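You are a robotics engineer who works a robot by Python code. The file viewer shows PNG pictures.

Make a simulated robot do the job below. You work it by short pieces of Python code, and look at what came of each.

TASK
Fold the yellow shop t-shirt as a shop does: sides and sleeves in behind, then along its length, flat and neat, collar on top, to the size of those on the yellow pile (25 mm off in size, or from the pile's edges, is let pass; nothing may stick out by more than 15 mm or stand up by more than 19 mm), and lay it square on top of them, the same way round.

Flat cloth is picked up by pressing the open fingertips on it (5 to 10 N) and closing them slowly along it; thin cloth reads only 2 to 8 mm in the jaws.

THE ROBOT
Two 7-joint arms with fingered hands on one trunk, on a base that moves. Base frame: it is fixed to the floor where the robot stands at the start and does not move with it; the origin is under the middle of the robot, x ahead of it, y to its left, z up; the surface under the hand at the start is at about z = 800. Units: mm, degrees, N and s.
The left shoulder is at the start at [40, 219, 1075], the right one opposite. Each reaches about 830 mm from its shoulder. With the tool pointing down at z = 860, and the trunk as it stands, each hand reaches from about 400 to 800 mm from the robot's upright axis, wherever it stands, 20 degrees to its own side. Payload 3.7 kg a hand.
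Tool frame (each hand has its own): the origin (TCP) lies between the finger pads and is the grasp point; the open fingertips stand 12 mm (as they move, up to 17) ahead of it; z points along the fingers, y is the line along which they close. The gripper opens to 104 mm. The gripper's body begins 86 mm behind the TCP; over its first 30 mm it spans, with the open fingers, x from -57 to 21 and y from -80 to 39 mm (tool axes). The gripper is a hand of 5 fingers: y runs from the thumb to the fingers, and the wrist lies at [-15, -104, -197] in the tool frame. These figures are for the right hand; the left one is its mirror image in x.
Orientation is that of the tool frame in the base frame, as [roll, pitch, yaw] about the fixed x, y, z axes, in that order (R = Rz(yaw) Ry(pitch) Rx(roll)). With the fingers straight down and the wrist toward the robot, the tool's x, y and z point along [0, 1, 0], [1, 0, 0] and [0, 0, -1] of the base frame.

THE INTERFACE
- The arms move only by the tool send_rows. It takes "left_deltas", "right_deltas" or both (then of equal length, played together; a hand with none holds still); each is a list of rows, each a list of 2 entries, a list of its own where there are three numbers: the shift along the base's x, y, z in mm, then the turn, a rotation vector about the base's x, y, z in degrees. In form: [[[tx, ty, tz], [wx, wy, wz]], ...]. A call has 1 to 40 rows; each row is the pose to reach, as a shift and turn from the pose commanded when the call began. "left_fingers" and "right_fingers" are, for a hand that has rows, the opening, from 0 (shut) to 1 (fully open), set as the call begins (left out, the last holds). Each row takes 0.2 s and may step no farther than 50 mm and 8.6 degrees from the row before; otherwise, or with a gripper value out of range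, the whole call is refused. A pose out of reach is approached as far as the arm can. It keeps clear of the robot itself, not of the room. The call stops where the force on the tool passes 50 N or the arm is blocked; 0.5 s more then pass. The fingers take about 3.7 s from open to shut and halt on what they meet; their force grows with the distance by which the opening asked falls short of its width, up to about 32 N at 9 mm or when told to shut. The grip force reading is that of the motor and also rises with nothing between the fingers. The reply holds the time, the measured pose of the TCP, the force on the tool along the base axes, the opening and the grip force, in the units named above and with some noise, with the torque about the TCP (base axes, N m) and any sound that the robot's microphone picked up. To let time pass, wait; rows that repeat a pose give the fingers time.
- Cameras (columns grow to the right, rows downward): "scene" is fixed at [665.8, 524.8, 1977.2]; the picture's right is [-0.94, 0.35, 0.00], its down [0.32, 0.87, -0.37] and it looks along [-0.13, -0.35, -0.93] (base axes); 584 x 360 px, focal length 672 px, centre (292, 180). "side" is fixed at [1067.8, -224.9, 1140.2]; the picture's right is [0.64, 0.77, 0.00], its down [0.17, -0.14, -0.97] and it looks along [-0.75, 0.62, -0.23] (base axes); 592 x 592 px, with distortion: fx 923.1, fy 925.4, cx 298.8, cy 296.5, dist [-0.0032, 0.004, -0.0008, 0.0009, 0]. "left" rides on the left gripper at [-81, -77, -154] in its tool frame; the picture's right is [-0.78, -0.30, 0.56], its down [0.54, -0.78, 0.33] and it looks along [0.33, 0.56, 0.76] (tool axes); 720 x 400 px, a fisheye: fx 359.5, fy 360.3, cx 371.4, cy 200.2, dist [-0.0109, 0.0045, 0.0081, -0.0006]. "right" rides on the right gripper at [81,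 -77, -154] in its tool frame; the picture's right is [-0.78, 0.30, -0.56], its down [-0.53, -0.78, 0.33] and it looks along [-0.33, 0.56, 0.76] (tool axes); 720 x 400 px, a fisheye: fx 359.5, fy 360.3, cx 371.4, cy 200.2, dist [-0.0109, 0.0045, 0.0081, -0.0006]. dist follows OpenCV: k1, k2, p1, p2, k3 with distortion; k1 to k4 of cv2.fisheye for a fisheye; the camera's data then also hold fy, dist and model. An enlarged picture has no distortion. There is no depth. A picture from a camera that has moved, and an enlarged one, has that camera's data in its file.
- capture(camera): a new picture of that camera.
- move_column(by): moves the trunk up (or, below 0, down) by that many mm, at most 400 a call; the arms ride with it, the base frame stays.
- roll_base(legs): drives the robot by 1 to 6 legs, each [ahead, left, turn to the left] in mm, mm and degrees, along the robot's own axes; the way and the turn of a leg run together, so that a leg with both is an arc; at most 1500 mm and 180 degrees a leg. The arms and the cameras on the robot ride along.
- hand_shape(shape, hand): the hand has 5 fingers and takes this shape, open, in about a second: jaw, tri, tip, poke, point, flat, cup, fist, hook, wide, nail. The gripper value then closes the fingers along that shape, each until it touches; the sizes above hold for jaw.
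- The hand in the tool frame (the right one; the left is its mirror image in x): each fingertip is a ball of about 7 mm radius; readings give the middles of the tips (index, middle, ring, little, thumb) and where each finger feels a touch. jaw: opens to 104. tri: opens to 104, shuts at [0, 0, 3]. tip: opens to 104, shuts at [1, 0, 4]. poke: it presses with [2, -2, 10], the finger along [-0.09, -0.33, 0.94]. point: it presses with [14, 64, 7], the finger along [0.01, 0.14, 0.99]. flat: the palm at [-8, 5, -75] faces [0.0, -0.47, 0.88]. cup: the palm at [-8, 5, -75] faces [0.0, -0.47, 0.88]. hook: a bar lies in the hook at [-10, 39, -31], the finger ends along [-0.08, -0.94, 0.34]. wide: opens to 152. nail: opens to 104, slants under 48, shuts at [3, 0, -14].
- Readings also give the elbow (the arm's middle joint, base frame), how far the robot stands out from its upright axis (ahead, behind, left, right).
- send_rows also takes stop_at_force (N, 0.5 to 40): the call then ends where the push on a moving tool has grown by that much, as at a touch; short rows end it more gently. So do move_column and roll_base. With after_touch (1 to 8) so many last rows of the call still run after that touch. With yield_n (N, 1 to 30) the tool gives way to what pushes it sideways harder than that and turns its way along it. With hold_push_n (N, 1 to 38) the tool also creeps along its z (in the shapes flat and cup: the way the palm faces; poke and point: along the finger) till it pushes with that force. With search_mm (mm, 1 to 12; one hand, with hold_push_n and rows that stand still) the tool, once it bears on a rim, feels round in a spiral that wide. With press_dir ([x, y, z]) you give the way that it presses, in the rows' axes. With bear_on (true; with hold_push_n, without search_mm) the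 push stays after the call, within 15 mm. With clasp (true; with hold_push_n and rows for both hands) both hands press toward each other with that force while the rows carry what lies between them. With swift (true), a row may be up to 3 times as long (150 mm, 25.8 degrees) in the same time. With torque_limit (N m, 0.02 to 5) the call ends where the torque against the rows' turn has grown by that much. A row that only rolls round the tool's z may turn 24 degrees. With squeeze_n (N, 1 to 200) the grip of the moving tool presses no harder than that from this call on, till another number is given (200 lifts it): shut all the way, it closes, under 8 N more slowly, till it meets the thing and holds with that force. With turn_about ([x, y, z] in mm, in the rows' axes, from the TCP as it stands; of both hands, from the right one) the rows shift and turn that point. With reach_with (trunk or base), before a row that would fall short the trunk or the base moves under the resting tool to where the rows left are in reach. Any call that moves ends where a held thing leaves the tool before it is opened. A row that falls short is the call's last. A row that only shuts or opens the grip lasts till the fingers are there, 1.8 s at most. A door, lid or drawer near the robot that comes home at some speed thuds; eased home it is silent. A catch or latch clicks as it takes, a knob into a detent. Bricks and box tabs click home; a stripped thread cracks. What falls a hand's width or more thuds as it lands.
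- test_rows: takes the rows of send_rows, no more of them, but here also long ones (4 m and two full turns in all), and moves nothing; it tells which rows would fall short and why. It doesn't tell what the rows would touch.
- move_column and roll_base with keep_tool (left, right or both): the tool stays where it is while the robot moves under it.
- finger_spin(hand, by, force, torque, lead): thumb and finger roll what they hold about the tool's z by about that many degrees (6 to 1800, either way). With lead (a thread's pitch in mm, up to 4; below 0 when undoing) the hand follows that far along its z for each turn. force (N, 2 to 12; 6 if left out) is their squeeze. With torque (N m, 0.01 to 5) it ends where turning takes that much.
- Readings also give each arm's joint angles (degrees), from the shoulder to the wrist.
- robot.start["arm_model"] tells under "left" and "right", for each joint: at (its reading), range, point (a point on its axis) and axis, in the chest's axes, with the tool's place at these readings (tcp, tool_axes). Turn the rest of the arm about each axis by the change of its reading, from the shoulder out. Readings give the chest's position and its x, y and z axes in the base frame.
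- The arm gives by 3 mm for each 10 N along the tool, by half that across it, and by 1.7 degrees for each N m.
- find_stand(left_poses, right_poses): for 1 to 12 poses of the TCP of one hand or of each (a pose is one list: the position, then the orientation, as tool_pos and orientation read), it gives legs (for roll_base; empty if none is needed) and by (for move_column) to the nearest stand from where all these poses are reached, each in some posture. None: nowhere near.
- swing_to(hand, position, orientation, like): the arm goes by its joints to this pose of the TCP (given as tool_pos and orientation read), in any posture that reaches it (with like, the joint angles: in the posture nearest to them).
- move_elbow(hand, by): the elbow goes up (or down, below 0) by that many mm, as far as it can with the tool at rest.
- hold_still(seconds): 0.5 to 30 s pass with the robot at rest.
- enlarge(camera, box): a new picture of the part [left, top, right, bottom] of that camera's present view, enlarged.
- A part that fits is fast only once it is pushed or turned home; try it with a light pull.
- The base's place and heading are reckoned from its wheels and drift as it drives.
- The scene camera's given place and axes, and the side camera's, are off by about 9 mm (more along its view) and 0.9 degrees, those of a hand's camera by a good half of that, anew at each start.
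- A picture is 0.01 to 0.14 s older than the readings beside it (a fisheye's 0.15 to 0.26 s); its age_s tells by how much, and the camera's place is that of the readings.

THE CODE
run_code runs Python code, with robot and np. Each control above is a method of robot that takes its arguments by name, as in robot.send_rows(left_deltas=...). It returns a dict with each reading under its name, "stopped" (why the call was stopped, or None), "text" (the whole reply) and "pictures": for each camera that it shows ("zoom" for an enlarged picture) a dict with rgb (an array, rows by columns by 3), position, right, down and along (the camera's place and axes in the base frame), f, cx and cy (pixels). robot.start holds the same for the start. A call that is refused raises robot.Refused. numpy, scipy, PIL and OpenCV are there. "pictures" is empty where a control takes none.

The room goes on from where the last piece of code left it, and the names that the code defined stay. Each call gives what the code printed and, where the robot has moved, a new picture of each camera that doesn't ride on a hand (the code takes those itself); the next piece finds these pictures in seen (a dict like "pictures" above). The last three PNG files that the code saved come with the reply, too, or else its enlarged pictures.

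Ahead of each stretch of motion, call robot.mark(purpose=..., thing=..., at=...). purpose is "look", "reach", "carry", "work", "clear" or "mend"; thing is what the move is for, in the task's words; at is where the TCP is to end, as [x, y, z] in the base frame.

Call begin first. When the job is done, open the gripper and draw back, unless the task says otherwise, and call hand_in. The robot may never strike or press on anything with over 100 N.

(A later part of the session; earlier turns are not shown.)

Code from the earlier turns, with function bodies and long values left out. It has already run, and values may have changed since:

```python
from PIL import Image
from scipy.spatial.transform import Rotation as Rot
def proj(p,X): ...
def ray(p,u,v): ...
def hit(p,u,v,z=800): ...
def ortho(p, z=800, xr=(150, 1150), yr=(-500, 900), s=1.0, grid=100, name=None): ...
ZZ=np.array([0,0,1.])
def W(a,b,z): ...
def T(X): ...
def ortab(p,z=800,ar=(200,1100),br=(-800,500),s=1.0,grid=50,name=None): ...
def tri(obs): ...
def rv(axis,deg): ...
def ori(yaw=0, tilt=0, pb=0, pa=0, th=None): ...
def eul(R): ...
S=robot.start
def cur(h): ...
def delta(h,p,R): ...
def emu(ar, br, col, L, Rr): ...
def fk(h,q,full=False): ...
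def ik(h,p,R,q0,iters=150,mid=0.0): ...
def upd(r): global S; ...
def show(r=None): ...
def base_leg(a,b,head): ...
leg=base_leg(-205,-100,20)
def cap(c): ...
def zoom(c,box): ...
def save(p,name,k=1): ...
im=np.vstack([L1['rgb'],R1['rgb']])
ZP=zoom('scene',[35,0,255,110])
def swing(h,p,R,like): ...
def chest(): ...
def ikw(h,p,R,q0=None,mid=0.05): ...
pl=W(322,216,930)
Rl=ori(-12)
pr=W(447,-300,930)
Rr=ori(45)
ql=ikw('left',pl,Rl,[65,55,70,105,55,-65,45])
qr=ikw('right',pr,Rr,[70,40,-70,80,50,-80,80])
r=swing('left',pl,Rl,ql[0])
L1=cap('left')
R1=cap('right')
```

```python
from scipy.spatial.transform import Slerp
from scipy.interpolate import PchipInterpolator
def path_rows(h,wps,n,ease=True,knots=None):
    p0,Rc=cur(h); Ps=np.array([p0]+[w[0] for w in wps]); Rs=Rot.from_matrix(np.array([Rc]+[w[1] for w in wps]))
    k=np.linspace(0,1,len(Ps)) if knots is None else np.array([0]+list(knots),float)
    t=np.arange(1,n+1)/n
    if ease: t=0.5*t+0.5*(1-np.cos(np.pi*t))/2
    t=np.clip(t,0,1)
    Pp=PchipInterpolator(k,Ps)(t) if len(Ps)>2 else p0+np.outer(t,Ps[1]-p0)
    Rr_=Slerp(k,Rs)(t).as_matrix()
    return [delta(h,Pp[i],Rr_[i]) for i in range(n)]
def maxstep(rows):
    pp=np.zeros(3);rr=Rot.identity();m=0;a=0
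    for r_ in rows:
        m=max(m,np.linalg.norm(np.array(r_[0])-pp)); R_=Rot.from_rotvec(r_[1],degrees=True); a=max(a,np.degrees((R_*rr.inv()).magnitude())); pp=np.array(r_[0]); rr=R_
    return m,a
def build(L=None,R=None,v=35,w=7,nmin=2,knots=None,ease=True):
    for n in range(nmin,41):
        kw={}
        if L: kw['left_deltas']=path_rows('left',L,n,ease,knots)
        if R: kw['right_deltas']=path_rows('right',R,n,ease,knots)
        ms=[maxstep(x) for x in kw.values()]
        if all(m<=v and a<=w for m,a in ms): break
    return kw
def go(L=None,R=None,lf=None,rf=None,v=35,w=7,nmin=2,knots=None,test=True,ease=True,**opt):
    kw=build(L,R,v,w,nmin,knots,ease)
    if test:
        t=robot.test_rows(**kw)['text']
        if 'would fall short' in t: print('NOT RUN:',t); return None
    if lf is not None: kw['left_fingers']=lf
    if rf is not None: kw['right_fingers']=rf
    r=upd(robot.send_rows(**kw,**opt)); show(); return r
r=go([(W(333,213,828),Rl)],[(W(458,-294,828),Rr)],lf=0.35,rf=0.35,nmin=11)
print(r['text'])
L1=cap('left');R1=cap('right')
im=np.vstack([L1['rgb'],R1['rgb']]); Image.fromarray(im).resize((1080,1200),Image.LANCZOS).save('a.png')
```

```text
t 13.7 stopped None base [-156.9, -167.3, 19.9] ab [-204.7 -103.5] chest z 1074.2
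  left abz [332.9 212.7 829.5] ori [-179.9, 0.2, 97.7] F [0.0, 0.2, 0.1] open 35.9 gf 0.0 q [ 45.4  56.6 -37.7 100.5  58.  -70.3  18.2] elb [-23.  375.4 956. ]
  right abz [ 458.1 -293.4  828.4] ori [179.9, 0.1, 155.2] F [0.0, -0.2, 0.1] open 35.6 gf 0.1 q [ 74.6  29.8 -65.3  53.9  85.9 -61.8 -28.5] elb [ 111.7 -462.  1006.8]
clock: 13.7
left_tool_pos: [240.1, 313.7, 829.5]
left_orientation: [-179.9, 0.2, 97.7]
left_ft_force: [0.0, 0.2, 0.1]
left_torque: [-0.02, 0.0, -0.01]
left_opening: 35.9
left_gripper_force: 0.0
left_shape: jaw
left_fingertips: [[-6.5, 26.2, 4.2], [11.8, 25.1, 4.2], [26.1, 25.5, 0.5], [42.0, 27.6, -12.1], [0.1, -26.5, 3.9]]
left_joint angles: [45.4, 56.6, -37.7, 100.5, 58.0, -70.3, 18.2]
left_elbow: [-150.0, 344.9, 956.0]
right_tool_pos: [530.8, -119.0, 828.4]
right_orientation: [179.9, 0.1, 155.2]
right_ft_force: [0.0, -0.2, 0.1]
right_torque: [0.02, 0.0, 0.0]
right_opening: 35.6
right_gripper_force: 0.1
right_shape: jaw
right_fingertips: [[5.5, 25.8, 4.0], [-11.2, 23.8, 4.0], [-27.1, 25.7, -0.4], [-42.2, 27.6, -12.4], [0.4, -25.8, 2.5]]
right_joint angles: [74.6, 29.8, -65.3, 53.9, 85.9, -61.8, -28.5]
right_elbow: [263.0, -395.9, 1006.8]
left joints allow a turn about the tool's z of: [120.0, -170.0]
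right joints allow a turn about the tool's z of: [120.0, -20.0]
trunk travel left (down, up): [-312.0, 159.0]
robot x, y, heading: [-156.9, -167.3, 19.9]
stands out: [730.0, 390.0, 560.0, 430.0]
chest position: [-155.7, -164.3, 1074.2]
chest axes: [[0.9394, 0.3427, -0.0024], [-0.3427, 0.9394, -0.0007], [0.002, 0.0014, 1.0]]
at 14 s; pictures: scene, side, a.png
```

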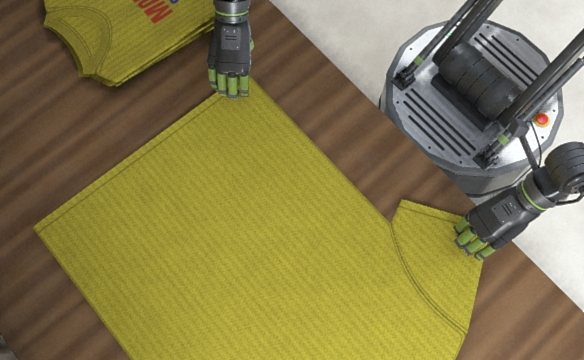

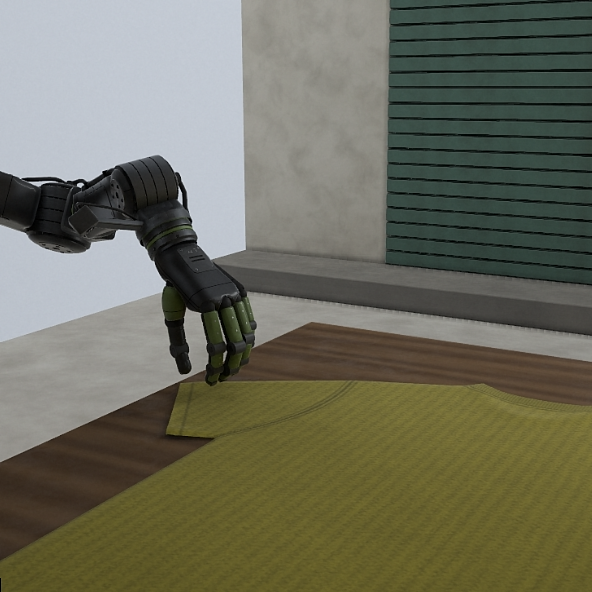

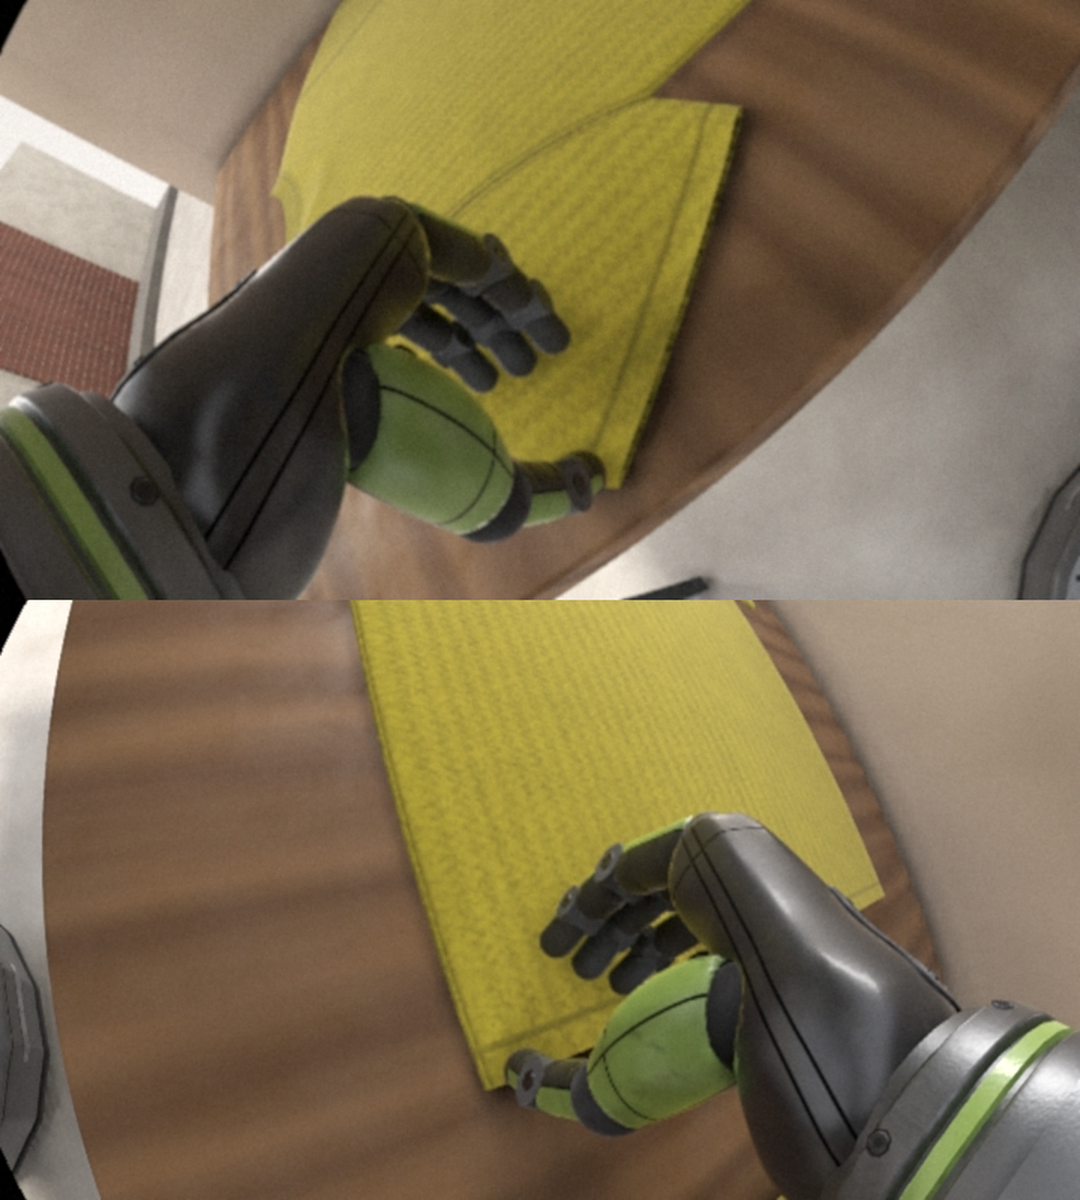

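```python
def still(n): return [[[0,0,0],[0,0,0]]]*n
def hands(name='a.png',box=None):
    if box is None:
        im=np.vstack([cap('left')['rgb'],cap('right')['rgb']]); Image.fromarray(im).resize((1080,1200),Image.LANCZOS).save(name)
    else:
        im=np.hstack([zoom('left',box)['rgb'],zoom('right',[743-box[2],box[1],743-box[0],box[3]])['rgb']]); Image.fromarray(im).save(name)
robot.mark(purpose='reach',thing='yellow t-shirt, near sleeve and hem corner',at=list(map(float,W(333,213,812))))
dn=[[[0,0,-3],[0,0,0]],[[0,0,-6],[0,0,0]]]+[[[0,0,-8],[0,0,0]]]*7
r=upd(robot.send_rows(left_deltas=dn,right_deltas=dn,hold_push_n=7)); show(); print(r['text'])
hands('a.png',[270,150,510,390])
```

```text
t 16.0 stopped None base [-156.9, -167.2, 19.9] ab [-204.6 -103.5] chest z 1074.1
  left abz [334.  212.4 815.9] ori [179.6, 0.0, 97.7] F [-0.6, -0.5, 6.7] open 36.4 gf 0.1 q [ 43.7  56.2 -38.1  99.8  56.6 -68.1  18.1] elb [-25.5 374.2 951. ]
  right abz [ 459.1 -292.4  811.5] ori [179.5, 0.0, 154.9] F [0.8, 0.6, 5.6] open 31.5 gf 3.1 q [ 72.8  29.  -64.9  52.4  85.6 -59.9 -29.6] elb [ 110.8 -458.6  997.9]
clock: 16.0
left_tool_pos: [241.2, 313.8, 815.9]
left_orientation: [179.6, 0.0, 97.7]
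left_ft_force: [-0.6, -0.5, 6.7]
left_mean force: [-0.22, -0.12, 7.17]
left_torque: [-0.01, -0.22, -0.02]
left_opening: 36.4
left_gripper_force: 0.1
left_shape: jaw
left_fingertips: [[-5.5, 23.9, 4.0], [12.6, 24.6, 4.2], [26.1, 25.5, 0.5], [42.0, 27.6, -12.1], [-0.2, -25.9, 1.8]]
left_joint angles: [43.7, 56.2, -38.1, 99.8, 56.6, -68.1, 18.1]
left_elbow: [-151.9, 342.9, 951.0]
right_tool_pos: [531.4, -117.7, 811.5]
right_orientation: [179.5, 0.0, 154.9]
right_ft_force: [0.8, 0.6, 5.6]
right_mean force: [-0.06, -0.23, 6.1]
right_torque: [0.01, -0.02, 0.01]
right_opening: 31.5
right_gripper_force: 3.1
right_shape: jaw
right_fingertips: [[6.2, 21.2, 3.0], [-11.7, 23.0, 2.4], [-26.9, 19.9, -0.2], [-41.9, 20.7, -11.9], [2.0, -16.7, 1.8]]
right_joint angles: [72.8, 29.0, -64.9, 52.4, 85.6, -59.9, -29.6]
right_elbow: [261.0, -393.0, 997.9]
left joints allow a turn about the tool's z of: [120.0, -170.0]
right joints allow a turn about the tool's z of: [120.0, -20.0]
trunk travel left (down, up): [-312.0, 159.0]
robot x, y, heading: [-156.9, -167.2, 19.9]
stands out: [730.0, 390.0, 550.0, 430.0]
chest position: [-157.1, -164.9, 1074.1]
chest axes: [[0.9394, 0.3428, -0.0009], [-0.3428, 0.9394, -0.0004], [0.0007, 0.0007, 1.0]]
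at 16 s; pictures: scene, side, a.png
```

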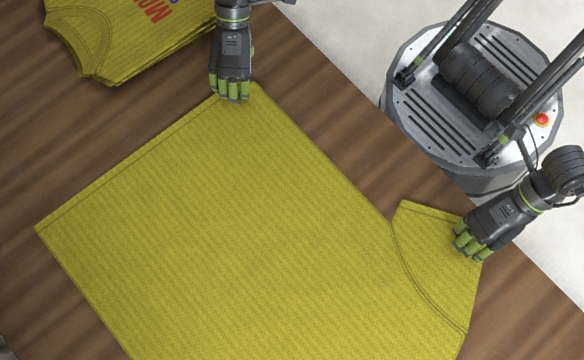

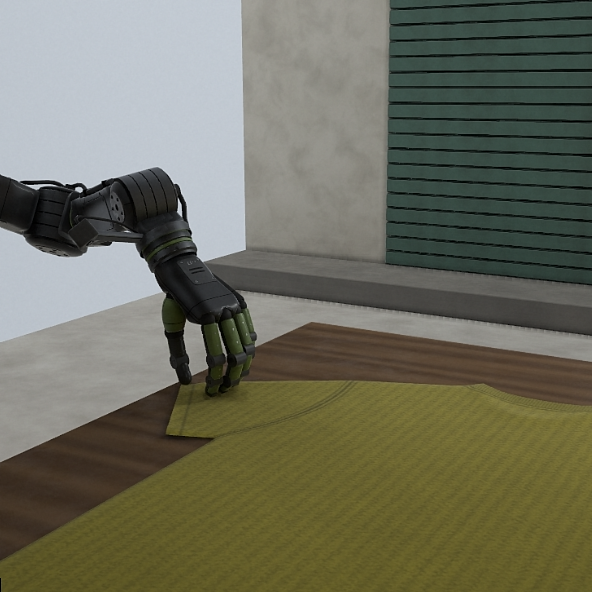

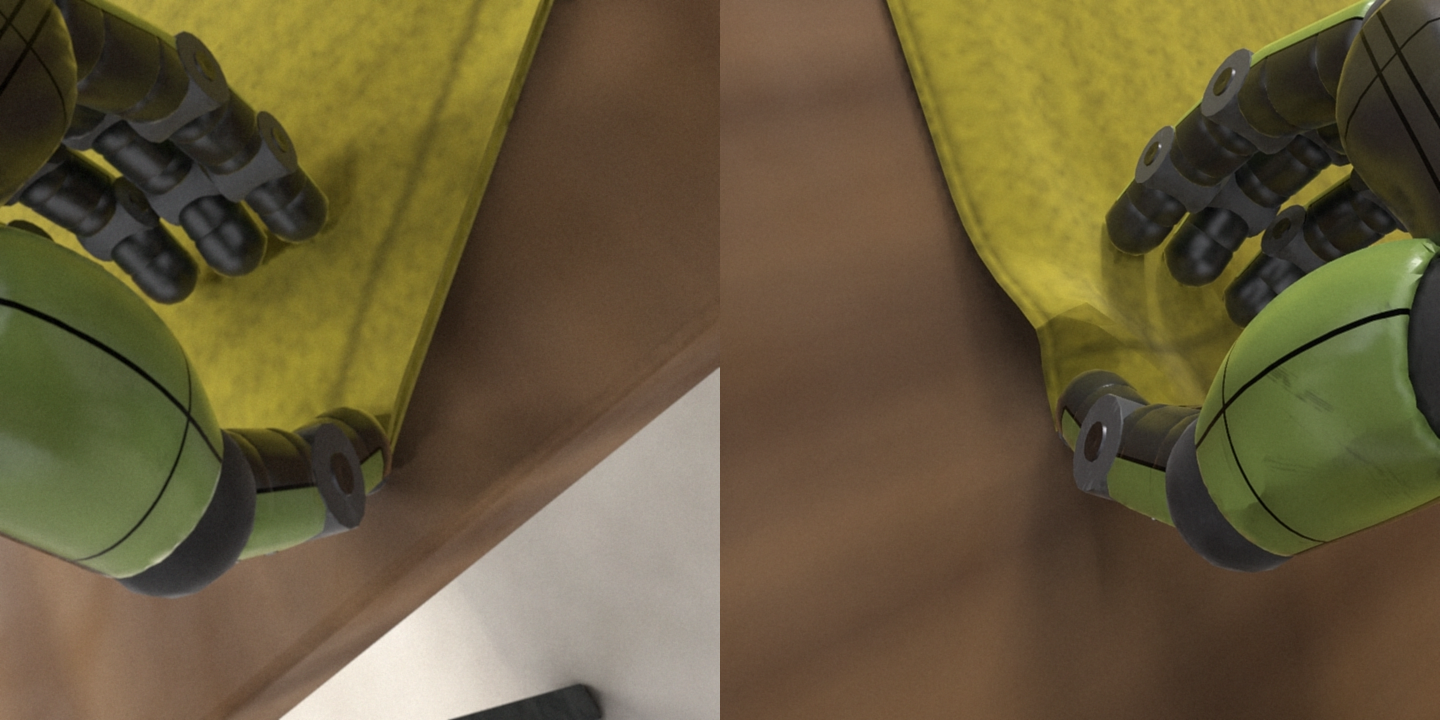

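```python
r=upd(robot.send_rows(left_deltas=still(8),right_deltas=still(8),left_fingers=0,right_fingers=0,hold_push_n=7)); show()
print(r['left_fingertips'],r['right_fingertips'],{k:v for k,v in r.items() if 'touch' in k})
hands('a.png',[270,150,510,390])
save(zoom('side',[130,310,290,470]),'b.png')
```

```text
t 17.9 stopped stopped in row 1 (right hand): the held thing left the tool; the commanded pose is now the measured one base [-156.9, -167.3, 19.9] ab [-204.7 -103.5] chest z 1074.2
  left abz [333.8 212.1 818. ] ori [179.5, 0.0, 97.7] F [0.6, -0.1, 2.1] open 0.0 gf 3.2 q [ 43.8  56.3 -38.  100.   56.7 -68.2  18.2] elb [-25.5 374.2 951. ]
  right abz [ 459.5 -292.4  812.4] ori [179.3, 0.2, 154.9] F [-0.7, -1.3, 7.2] open 0.0 gf 0.1 q [ 72.8  29.1 -64.8  52.7  85.5 -59.8 -29.7] elb [ 110.8 -458.6  997.9]
[[-6.9, 9.2, 5.1], [11.0, 3.2, 5.8], [28.3, -0.5, 0.6], [43.0, 2.0, -13.8], [-0.2, -8.0, 4.1]] [[6.8, 4.0, 3.7], [-12.0, 3.3, 4.5], [-26.3, 0.3, 0.3], [-42.6, 2.2, -12.3], [-2.1, 16.6, -6.5]] {}
at 19 s; pictures: scene, side, a.png, b.png
```

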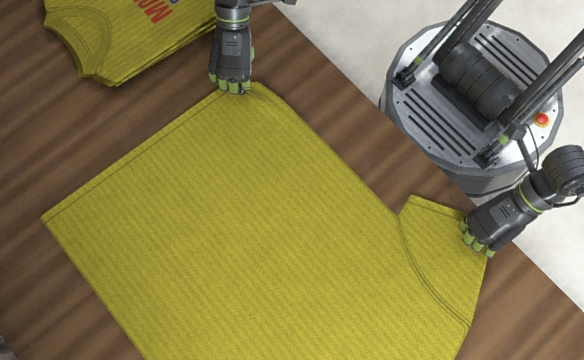

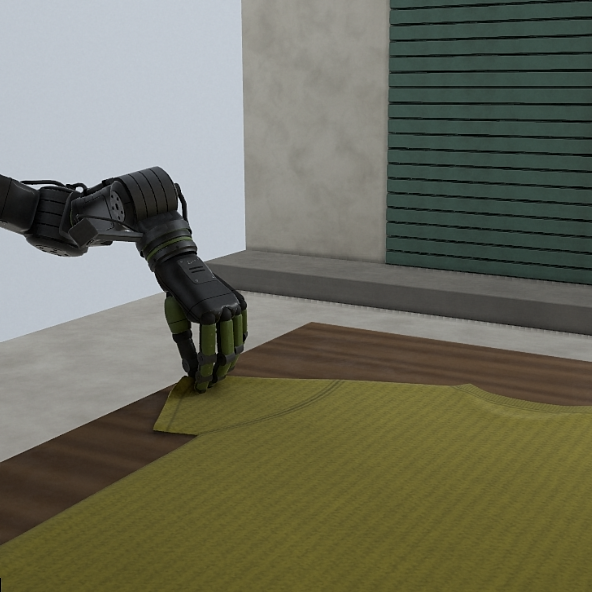

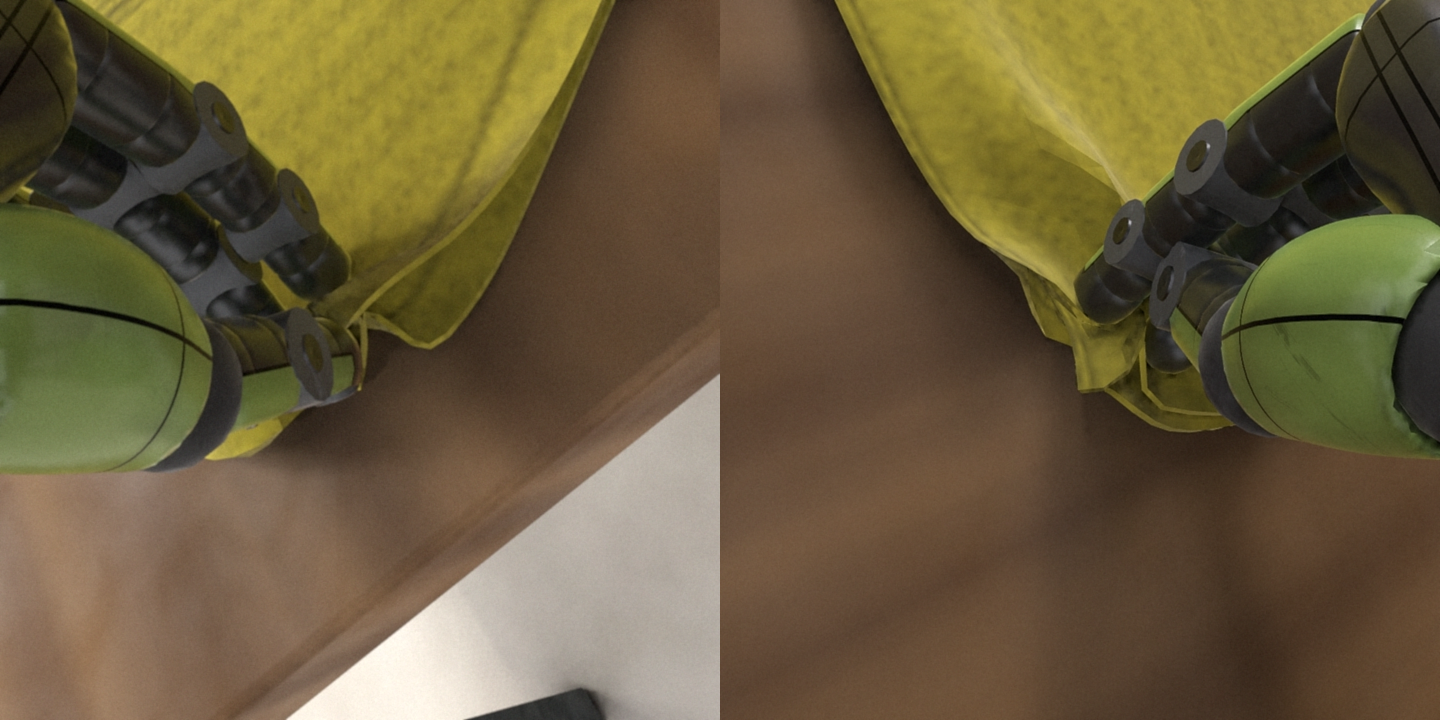

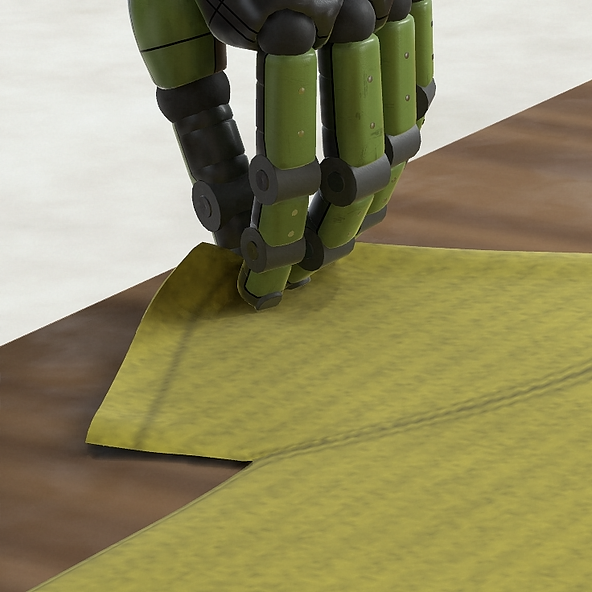

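```python
print(r['text'])
robot.mark(purpose='work',thing='yellow t-shirt, lift the near side',at=list(map(float,W(330,212,842))))
r=go([(W(330,212,842),Rl)],[(W(456,-293,836),Rr)],nmin=4)
print(r['left_fingertips'],r['right_fingertips'])
hands('a.png',[270,150,510,390])
save(zoom('side',[130,300,290,460]),'b.png')
save(zoom('scene',[180,50,320,136]),'c.png',2)
```

```text
clock: 17.9
left_tool_pos: [241.1, 313.5, 818.0]
left_orientation: [179.5, 0.0, 97.7]
left_ft_force: [0.6, -0.1, 2.1]
left_torque: [-0.02, -0.05, -0.03]
left_opening: 0.0
left_gripper_force: 3.2
left_shape: jaw
left_fingertips: [[-6.9, 9.2, 5.1], [11.0, 3.2, 5.8], [28.3, -0.5, 0.6], [43.0, 2.0, -13.8], [-0.2, -8.0, 4.1]]
left_joint angles: [43.8, 56.3, -38.0, 100.0, 56.7, -68.2, 18.2]
left_elbow: [-151.9, 342.9, 951.0]
right_tool_pos: [531.8, -117.6, 812.4]
right_orientation: [179.3, 0.2, 154.9]
right_ft_force: [-0.7, -1.3, 7.2]
right_torque: [0.04, 0.01, 0.02]
right_opening: 0.0
right_gripper_force: 0.1
right_shape: jaw
right_fingertips: [[6.8, 4.0, 3.7], [-12.0, 3.3, 4.5], [-26.3, 0.3, 0.3], [-42.6, 2.2, -12.3], [-2.1, 16.6, -6.5]]
right_joint angles: [72.8, 29.1, -64.8, 52.7, 85.5, -59.8, -29.7]
right_elbow: [261.0, -393.0, 997.9]
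left joints allow a turn about the tool's z of: [120.0, -170.0]
right joints allow a turn about the tool's z of: [120.0, -20.0]
trunk travel left (down, up): [-312.0, 159.0]
robot x, y, heading: [-156.9, -167.3, 19.9]
stands out: [720.0, 390.0, 550.0, 430.0]
chest position: [-157.1, -164.8, 1074.2]
chest axes: [[0.9395, 0.3426, -0.0009], [-0.3426, 0.9395, -0.0005], [0.0007, 0.0008, 1.0]]
stopped in row 1 (right hand): the held thing left the tool; the commanded pose is now the measured one
t 21.3 stopped None base [-156.9, -167.2, 19.9] ab [-204.6 -103.5] chest z 1074.1
  left abz [329.4 211.8 839.8] ori [-179.8, -0.1, 98.2] F [0.5, 0.2, -0.4] open 0.0 gf 32.4 q [ 46.1  56.9 -37.3 101.9  57.9 -72.3  19.4] elb [-22.6 376.5 959. ]
  right abz [ 455.5 -292.5  831.7] ori [-179.8, 0.0, 154.9] F [0.0, -0.1, -0.2] open 0.0 gf 2.6 q [ 74.5  30.1 -64.7  55.   84.9 -62.5 -27.1] elb [ 111.1 -464.1 1007.2]
[[-7.0, 7.9, 4.8], [11.2, 0.9, 4.2], [28.3, -0.5, 0.6], [43.0, 2.0, -13.8], [-1.2, -3.8, 2.7]] [[8.9, 1.2, 0.1], [-11.7, -1.1, 0.5], [-27.2, 3.9, 0.0], [-42.1, 4.7, -13.3], [-0.5, 11.1, -2.4]]
at 22 s; pictures: scene, side, a.png, b.png, c.png
```

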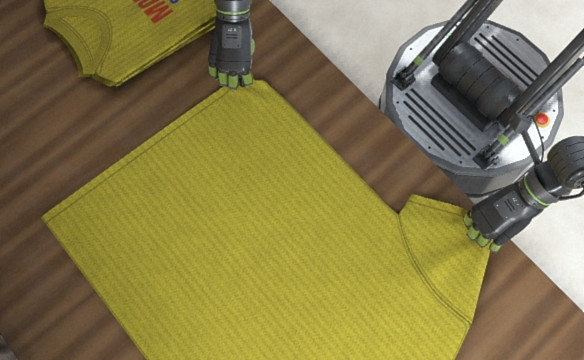

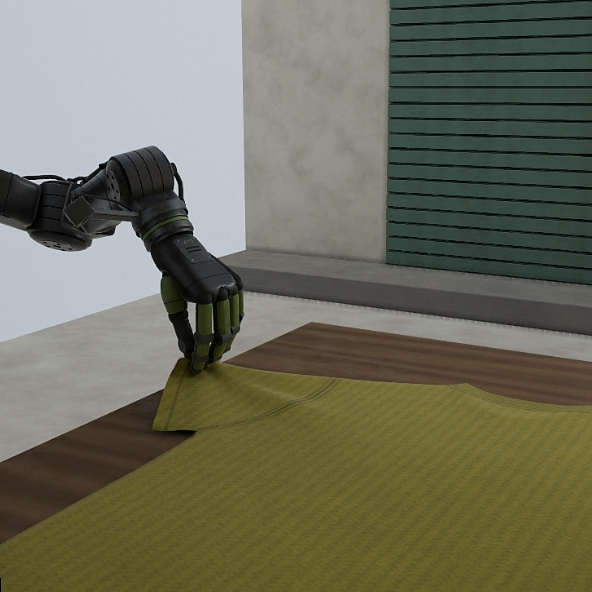

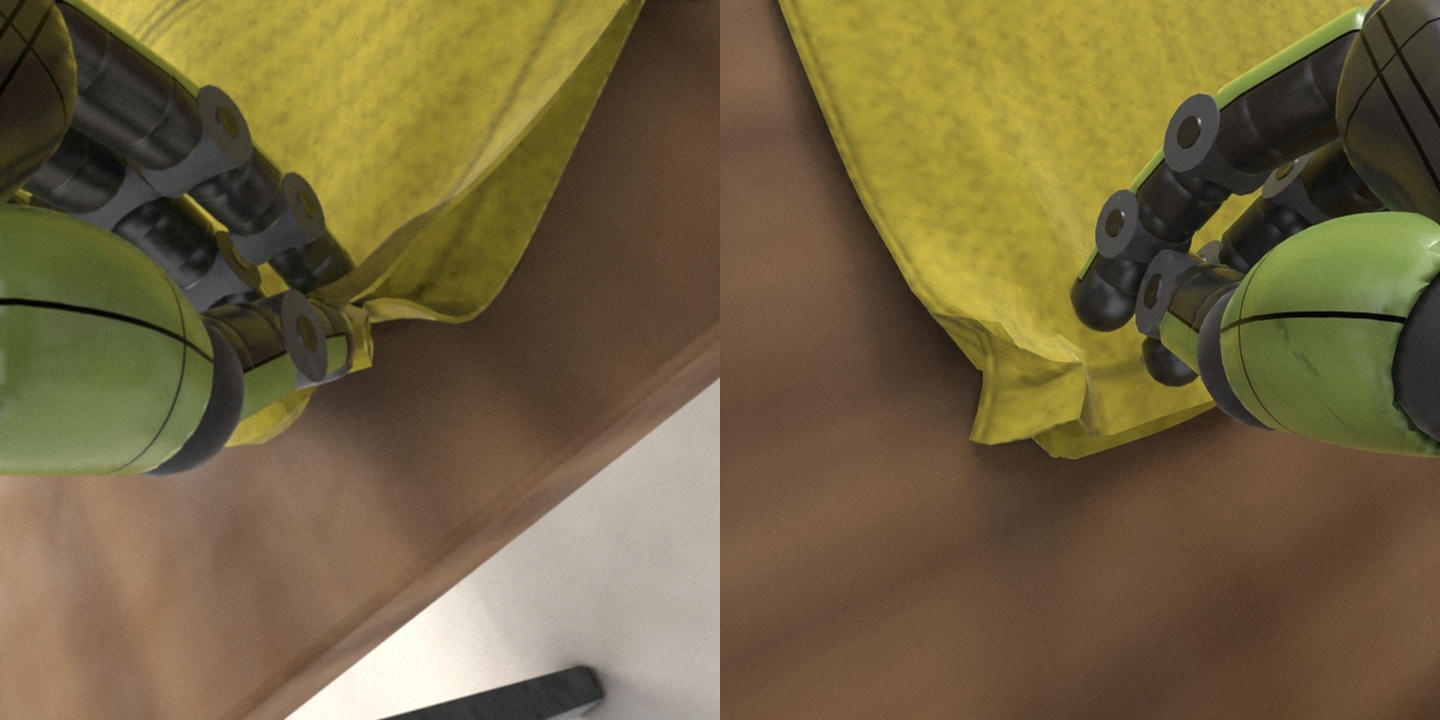

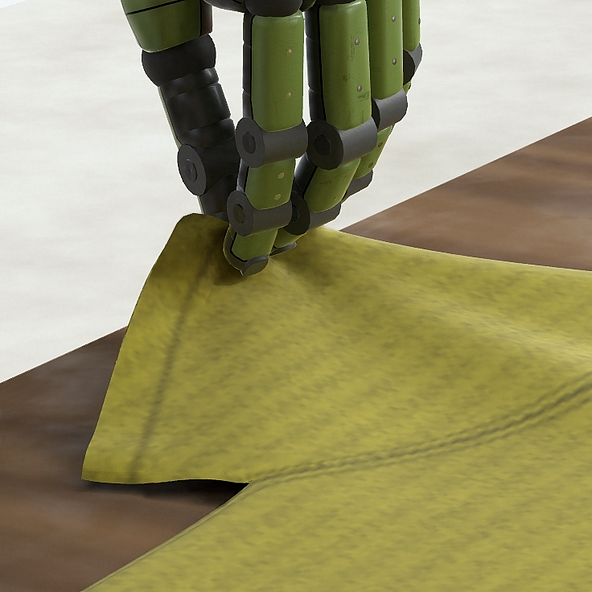

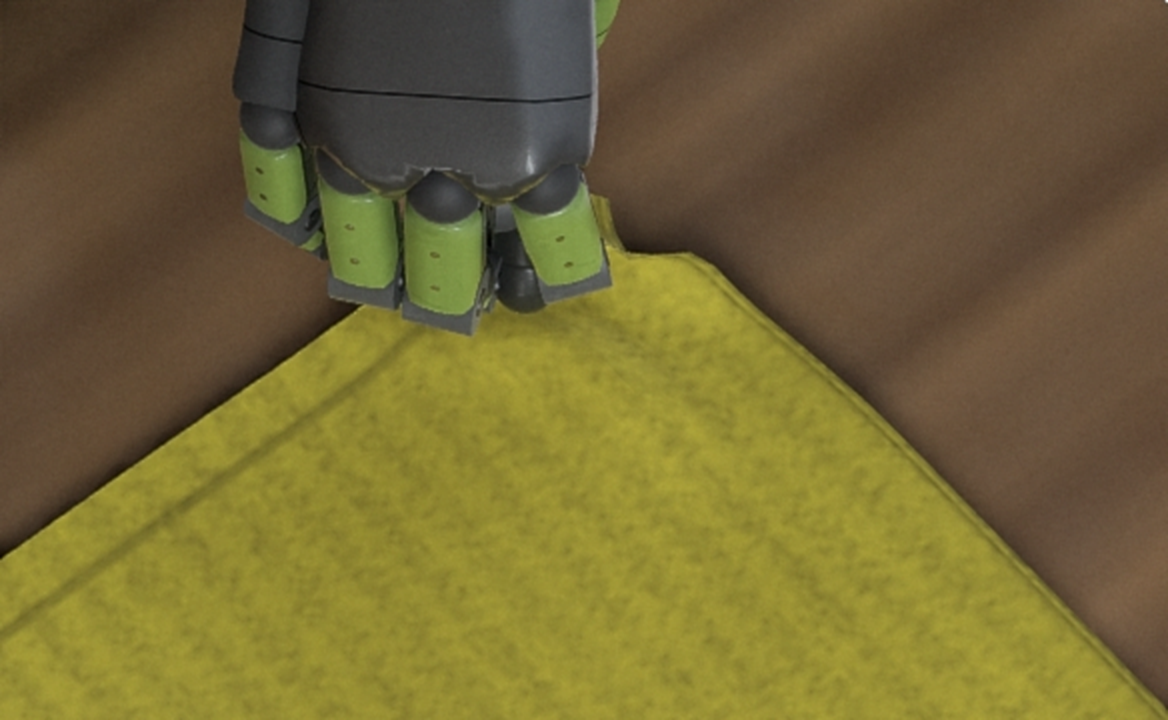

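```python
robot.mark(purpose='mend',thing='yellow t-shirt, near hem corner',at=list(map(float,W(456,-293,832))))
r=upd(robot.send_rows(right_deltas=still(2),right_fingers=0.46)); show(); print(r['right_fingertips'])
R1=zoom('right',[200,120,500,400]); save(R1,'a.png',1.3)
ortab(R1,804,(380,560),(-380,-200),5,grid=20,name='b.png')
ortab(cap('scene'),803,(250,1000),(-450,450),1.3,name='c.png')
```

```text
t 22.9 stopped None base [-156.8, -167.3, 19.9] ab [-204.6 -103.6] chest z 1074.1
  left abz [329.4 212.  839.6] ori [-179.8, -0.1, 98.2] F [0.6, 0.2, -0.3] open 0.0 gf 31.7 q [ 46.1  56.9 -37.3 101.9  57.9 -72.3  19.4] elb [-22.6 376.5 959. ]
  right abz [ 455.5 -292.5  831.6] ori [-179.8, 0.0, 154.9] F [0.0, 0.0, -0.1] open 48.1 gf 0.0 q [ 74.5  30.1 -64.7  55.   84.9 -62.5 -27.1] elb [ 111.1 -464.1 1007.2]
[[7.5, 30.8, 3.3], [-12.3, 31.3, 3.3], [-27.4, 31.1, 1.2], [-43.0, 33.6, -11.9], [-0.5, -31.6, 3.8]]
at 23 s; pictures: scene, side, a.png, b.png, c.png
```

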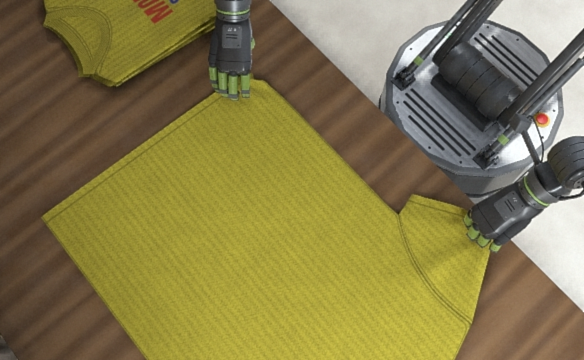

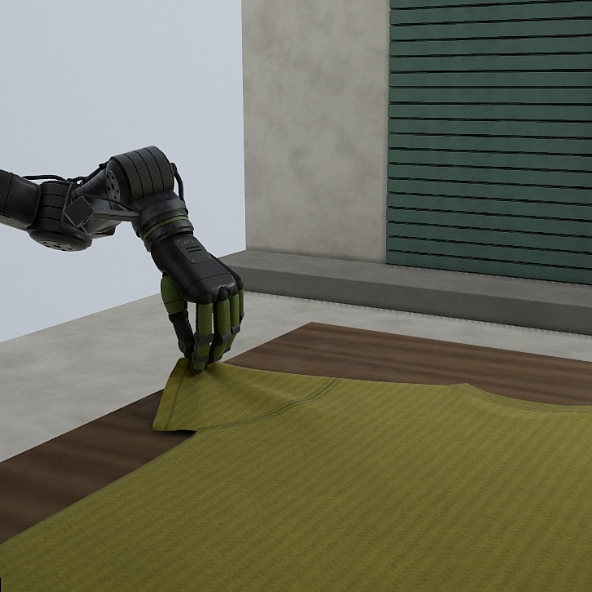

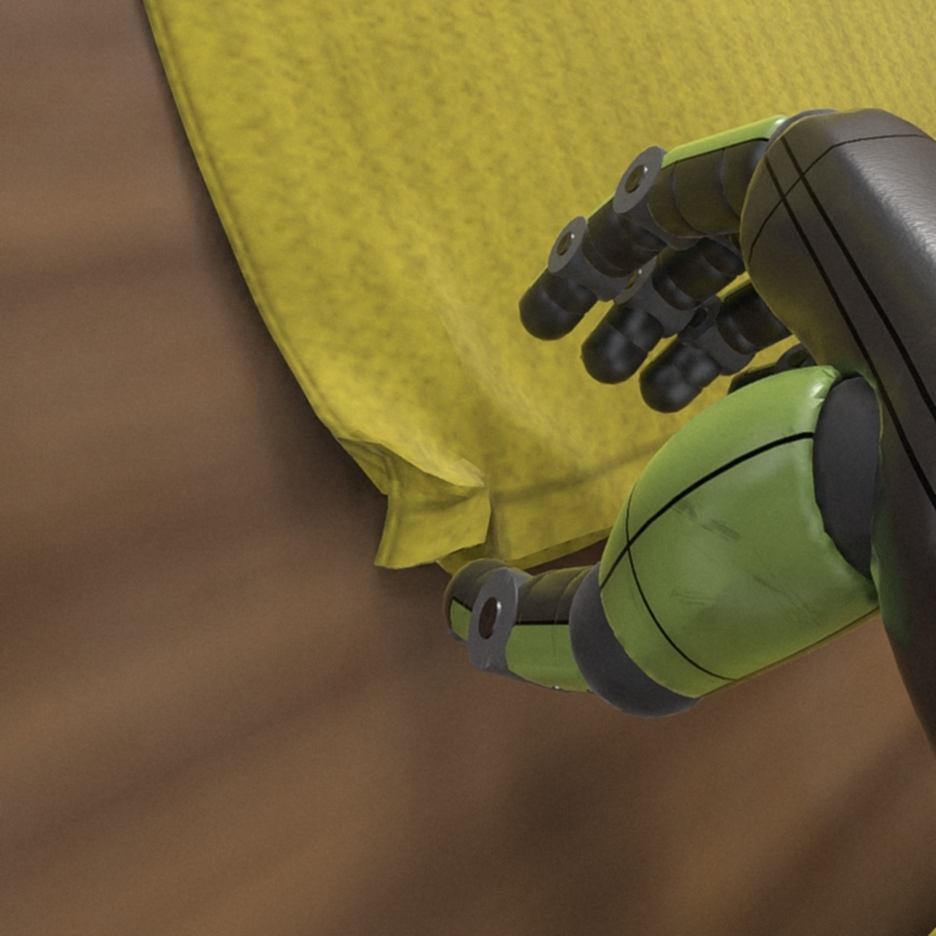

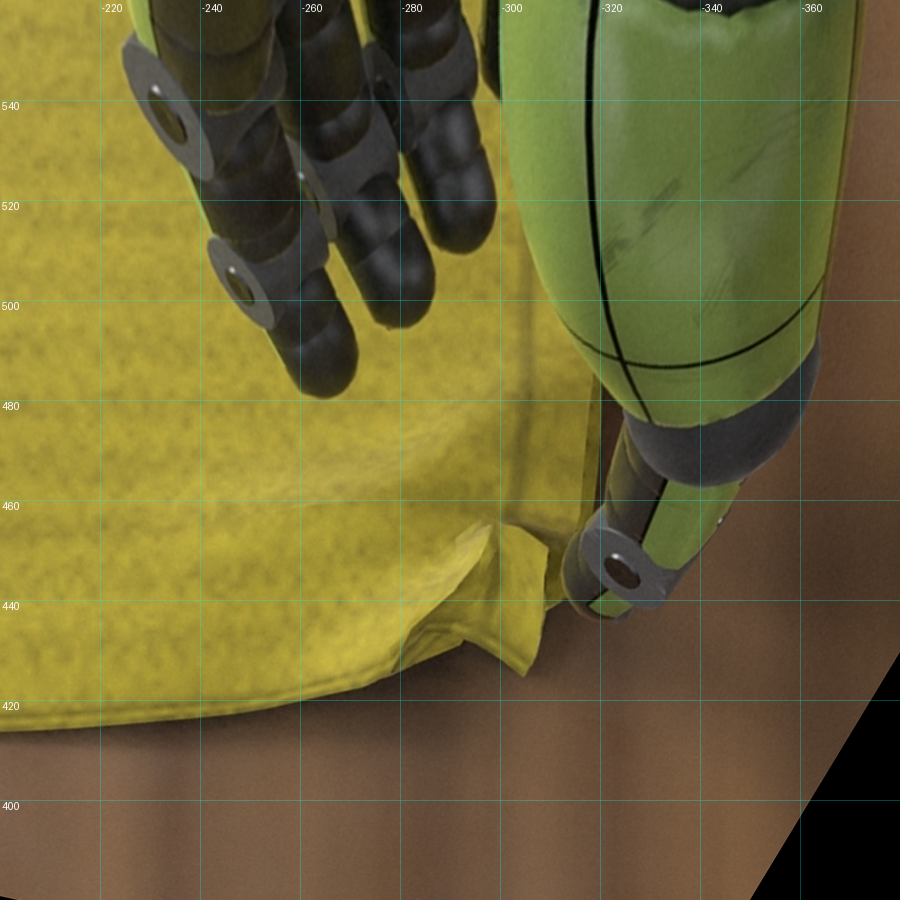

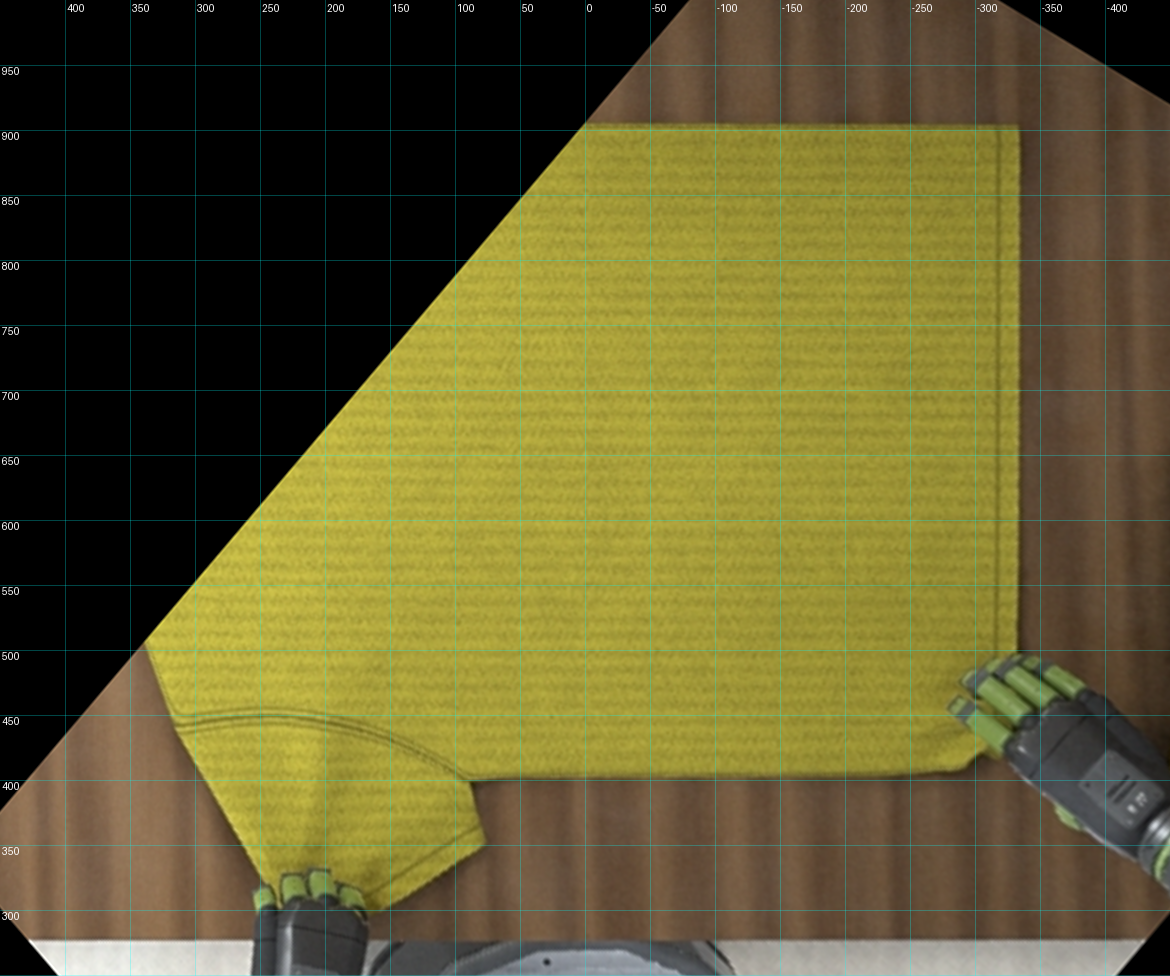

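```python
robot.mark(purpose='mend',thing='yellow t-shirt, near hem corner',at=list(map(float,W(441,-287,813))))
Rr2=ori(45,-1.5)
r=go(R=[(W(442,-287,829),Rr2),(W(441,-287,818),Rr2)],nmin=4)
r=upd(robot.send_rows(right_deltas=still(5),hold_push_n=5)); show(); print(r['right_fingertips'],r['right_torque'])
save(zoom('right',[233,150,473,390]),'a.png')
```

```text
t 24.2 stopped None base [-156.8, -167.3, 19.9] ab [-204.6 -103.6] chest z 1074.1
  left abz [329.3 211.9 839.7] ori [-179.8, -0.1, 98.2] F [0.5, 0.2, -0.5] open 0.0 gf 32.4 q [ 46.1  56.9 -37.3 101.9  57.9 -72.3  19.4] elb [-22.6 376.5 959. ]
  right abz [ 441.  -287.2  817.6] ori [-178.5, -0.2, 155.1] F [0.1, 0.0, 0.1] open 48.1 gf 0.0 q [ 72.6  31.5 -65.4  59.6  83.3 -62.2 -23.9] elb [ 105.3 -471.2  998.9]
t 25.5 stopped None base [-156.9, -167.3, 19.9] ab [-204.7 -103.5] chest z 1074.4
  left abz [329.2 212.3 839.6] ori [-179.8, -0.1, 98.2] F [0.6, 0.1, -0.4] open 0.0 gf 31.9 q [ 46.2  56.9 -37.3 101.8  57.9 -72.3  19.4] elb [-22.6 376.5 959. ]
  right abz [ 441.2 -286.7  812.6] ori [-178.9, -0.1, 155.2] F [-0.4, 0.6, 4.3] open 48.4 gf 0.0 q [ 71.9  31.5 -65.2  59.5  83.3 -61.4 -24.5] elb [ 104.2 -470.9  996.1]
[[6.2, 31.7, 4.4], [-10.9, 31.3, 3.7], [-27.4, 31.1, 1.2], [-43.0, 33.6, -11.9], [0.3, -31.9, 3.1]] [0.11, -0.06, 0.05]
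at 26 s; pictures: scene, side, a.png
```

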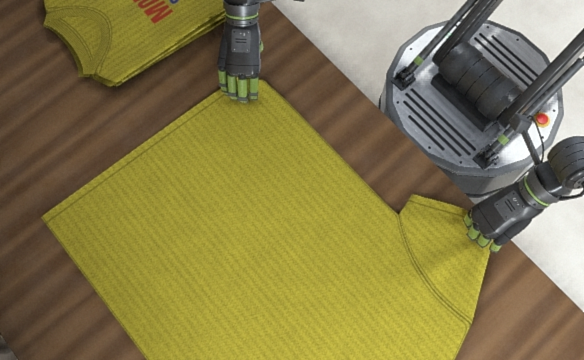

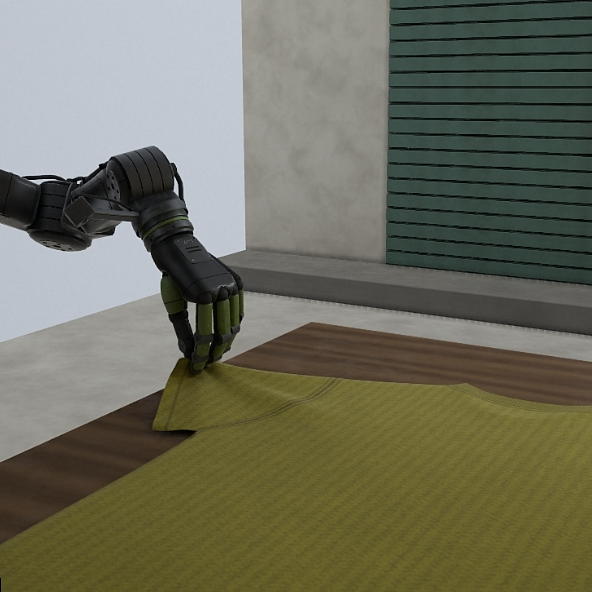

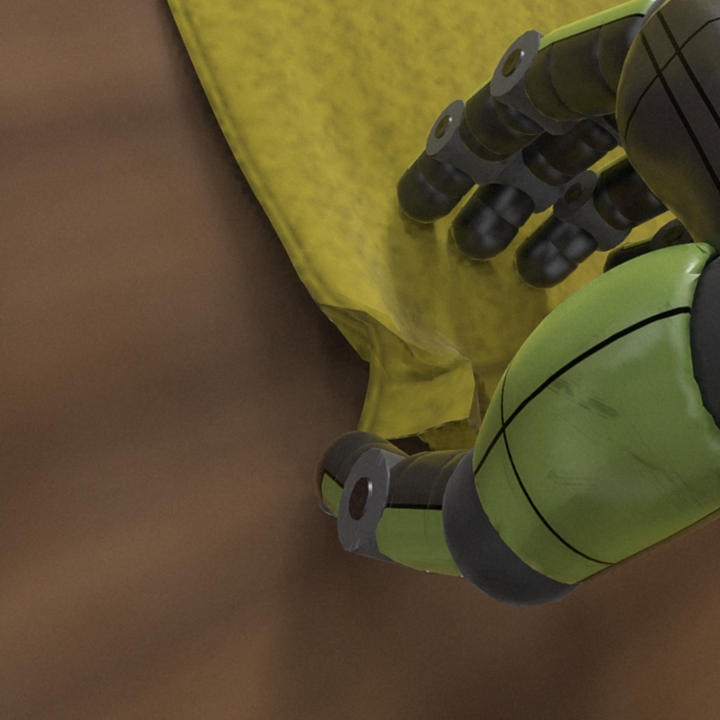

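```python
r=upd(robot.send_rows(right_deltas=still(10),right_fingers=0,hold_push_n=5,squeeze_n=14)); show(); print(r['right_fingertips'],r['right_torque'])
save(zoom('right',[233,150,473,390]),'a.png')
```

```text
t 30.5 stopped None base [-156.8, -167.3, 19.9] ab [-204.6 -103.6] chest z 1074.4
  left abz [329.1 212.2 839.7] ori [-179.8, -0.1, 98.2] F [0.3, -0.1, -0.3] open 0.0 gf 31.6 q [ 46.2  56.9 -37.3 101.8  57.9 -72.3  19.4] elb [-21.7 376.  959. ]
  right abz [ 441.7 -286.7  812.2] ori [-178.7, 0.0, 155.2] F [0.7, 0.8, 5.1] open 0.0 gf 14.3 q [ 72.   31.3 -65.2  59.2  83.1 -61.5 -24.5] elb [ 104.5 -470.   996.1]
[[4.5, 0.8, 2.4], [-10.1, 0.1, 3.8], [-26.9, -1.0, 0.2], [-42.7, 1.6, -13.0], [0.5, -13.8, 2.2]] [-0.03, 0.01, 0.03]
at 31 s; pictures: scene, side, a.png
```

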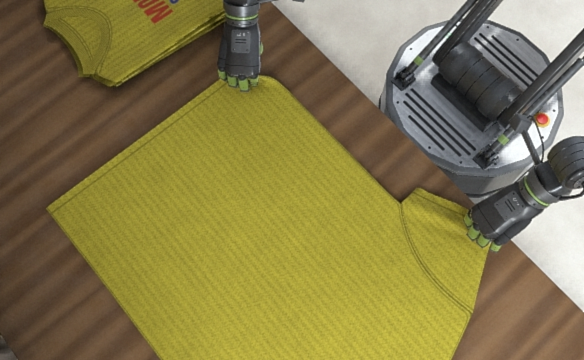

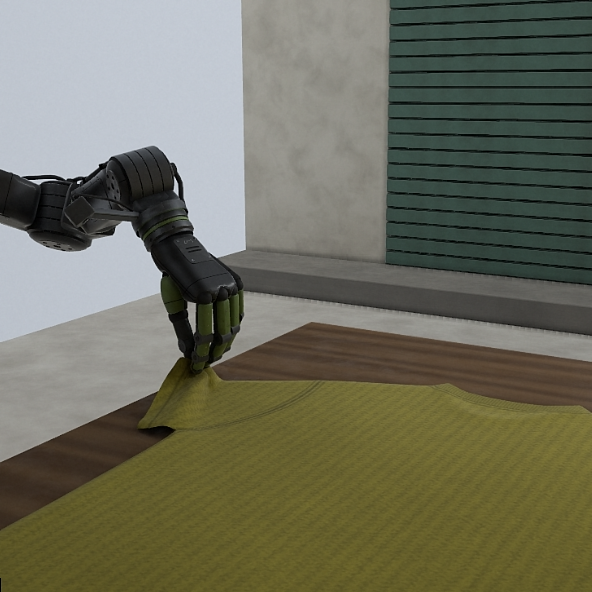

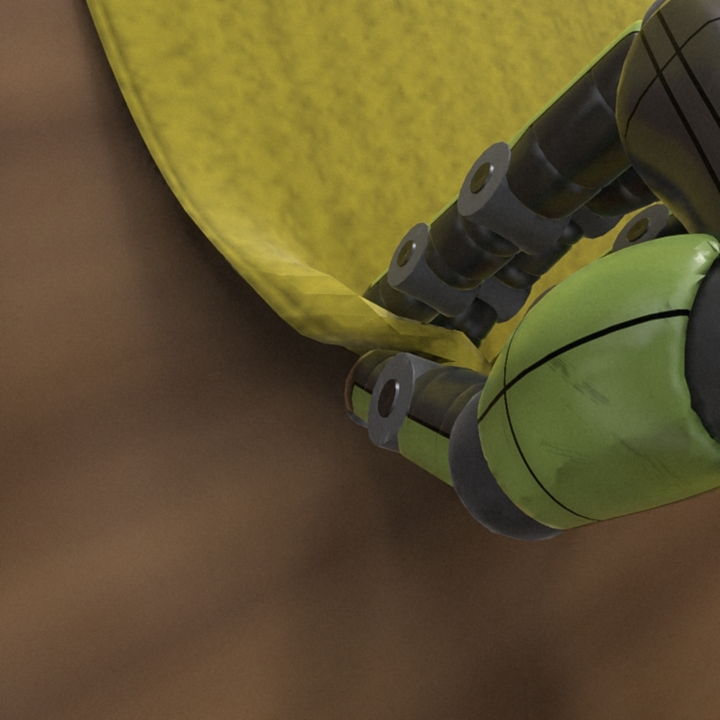

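```python
show()
ortab(cap('scene'),803,(250,1000),(-450,450),1.3,name='c.png')
hands('a.png')
```

```text
t 30.5 stopped None base [-156.8, -167.3, 19.9] ab [-204.6 -103.6] chest z 1074.4
  left abz [329.1 212.2 839.7] ori [-179.8, -0.1, 98.2] F [0.3, -0.1, -0.3] open 0.0 gf 31.6 q [ 46.2  56.9 -37.3 101.8  57.9 -72.3  19.4] elb [-21.7 376.  959. ]
  right abz [ 441.7 -286.7  812.2] ori [-178.7, 0.0, 155.2] F [0.7, 0.8, 5.1] open 0.0 gf 14.3 q [ 72.   31.3 -65.2  59.2  83.1 -61.5 -24.5] elb [ 104.5 -470.   996.1]
at 31 s; pictures: c.png, a.png
```

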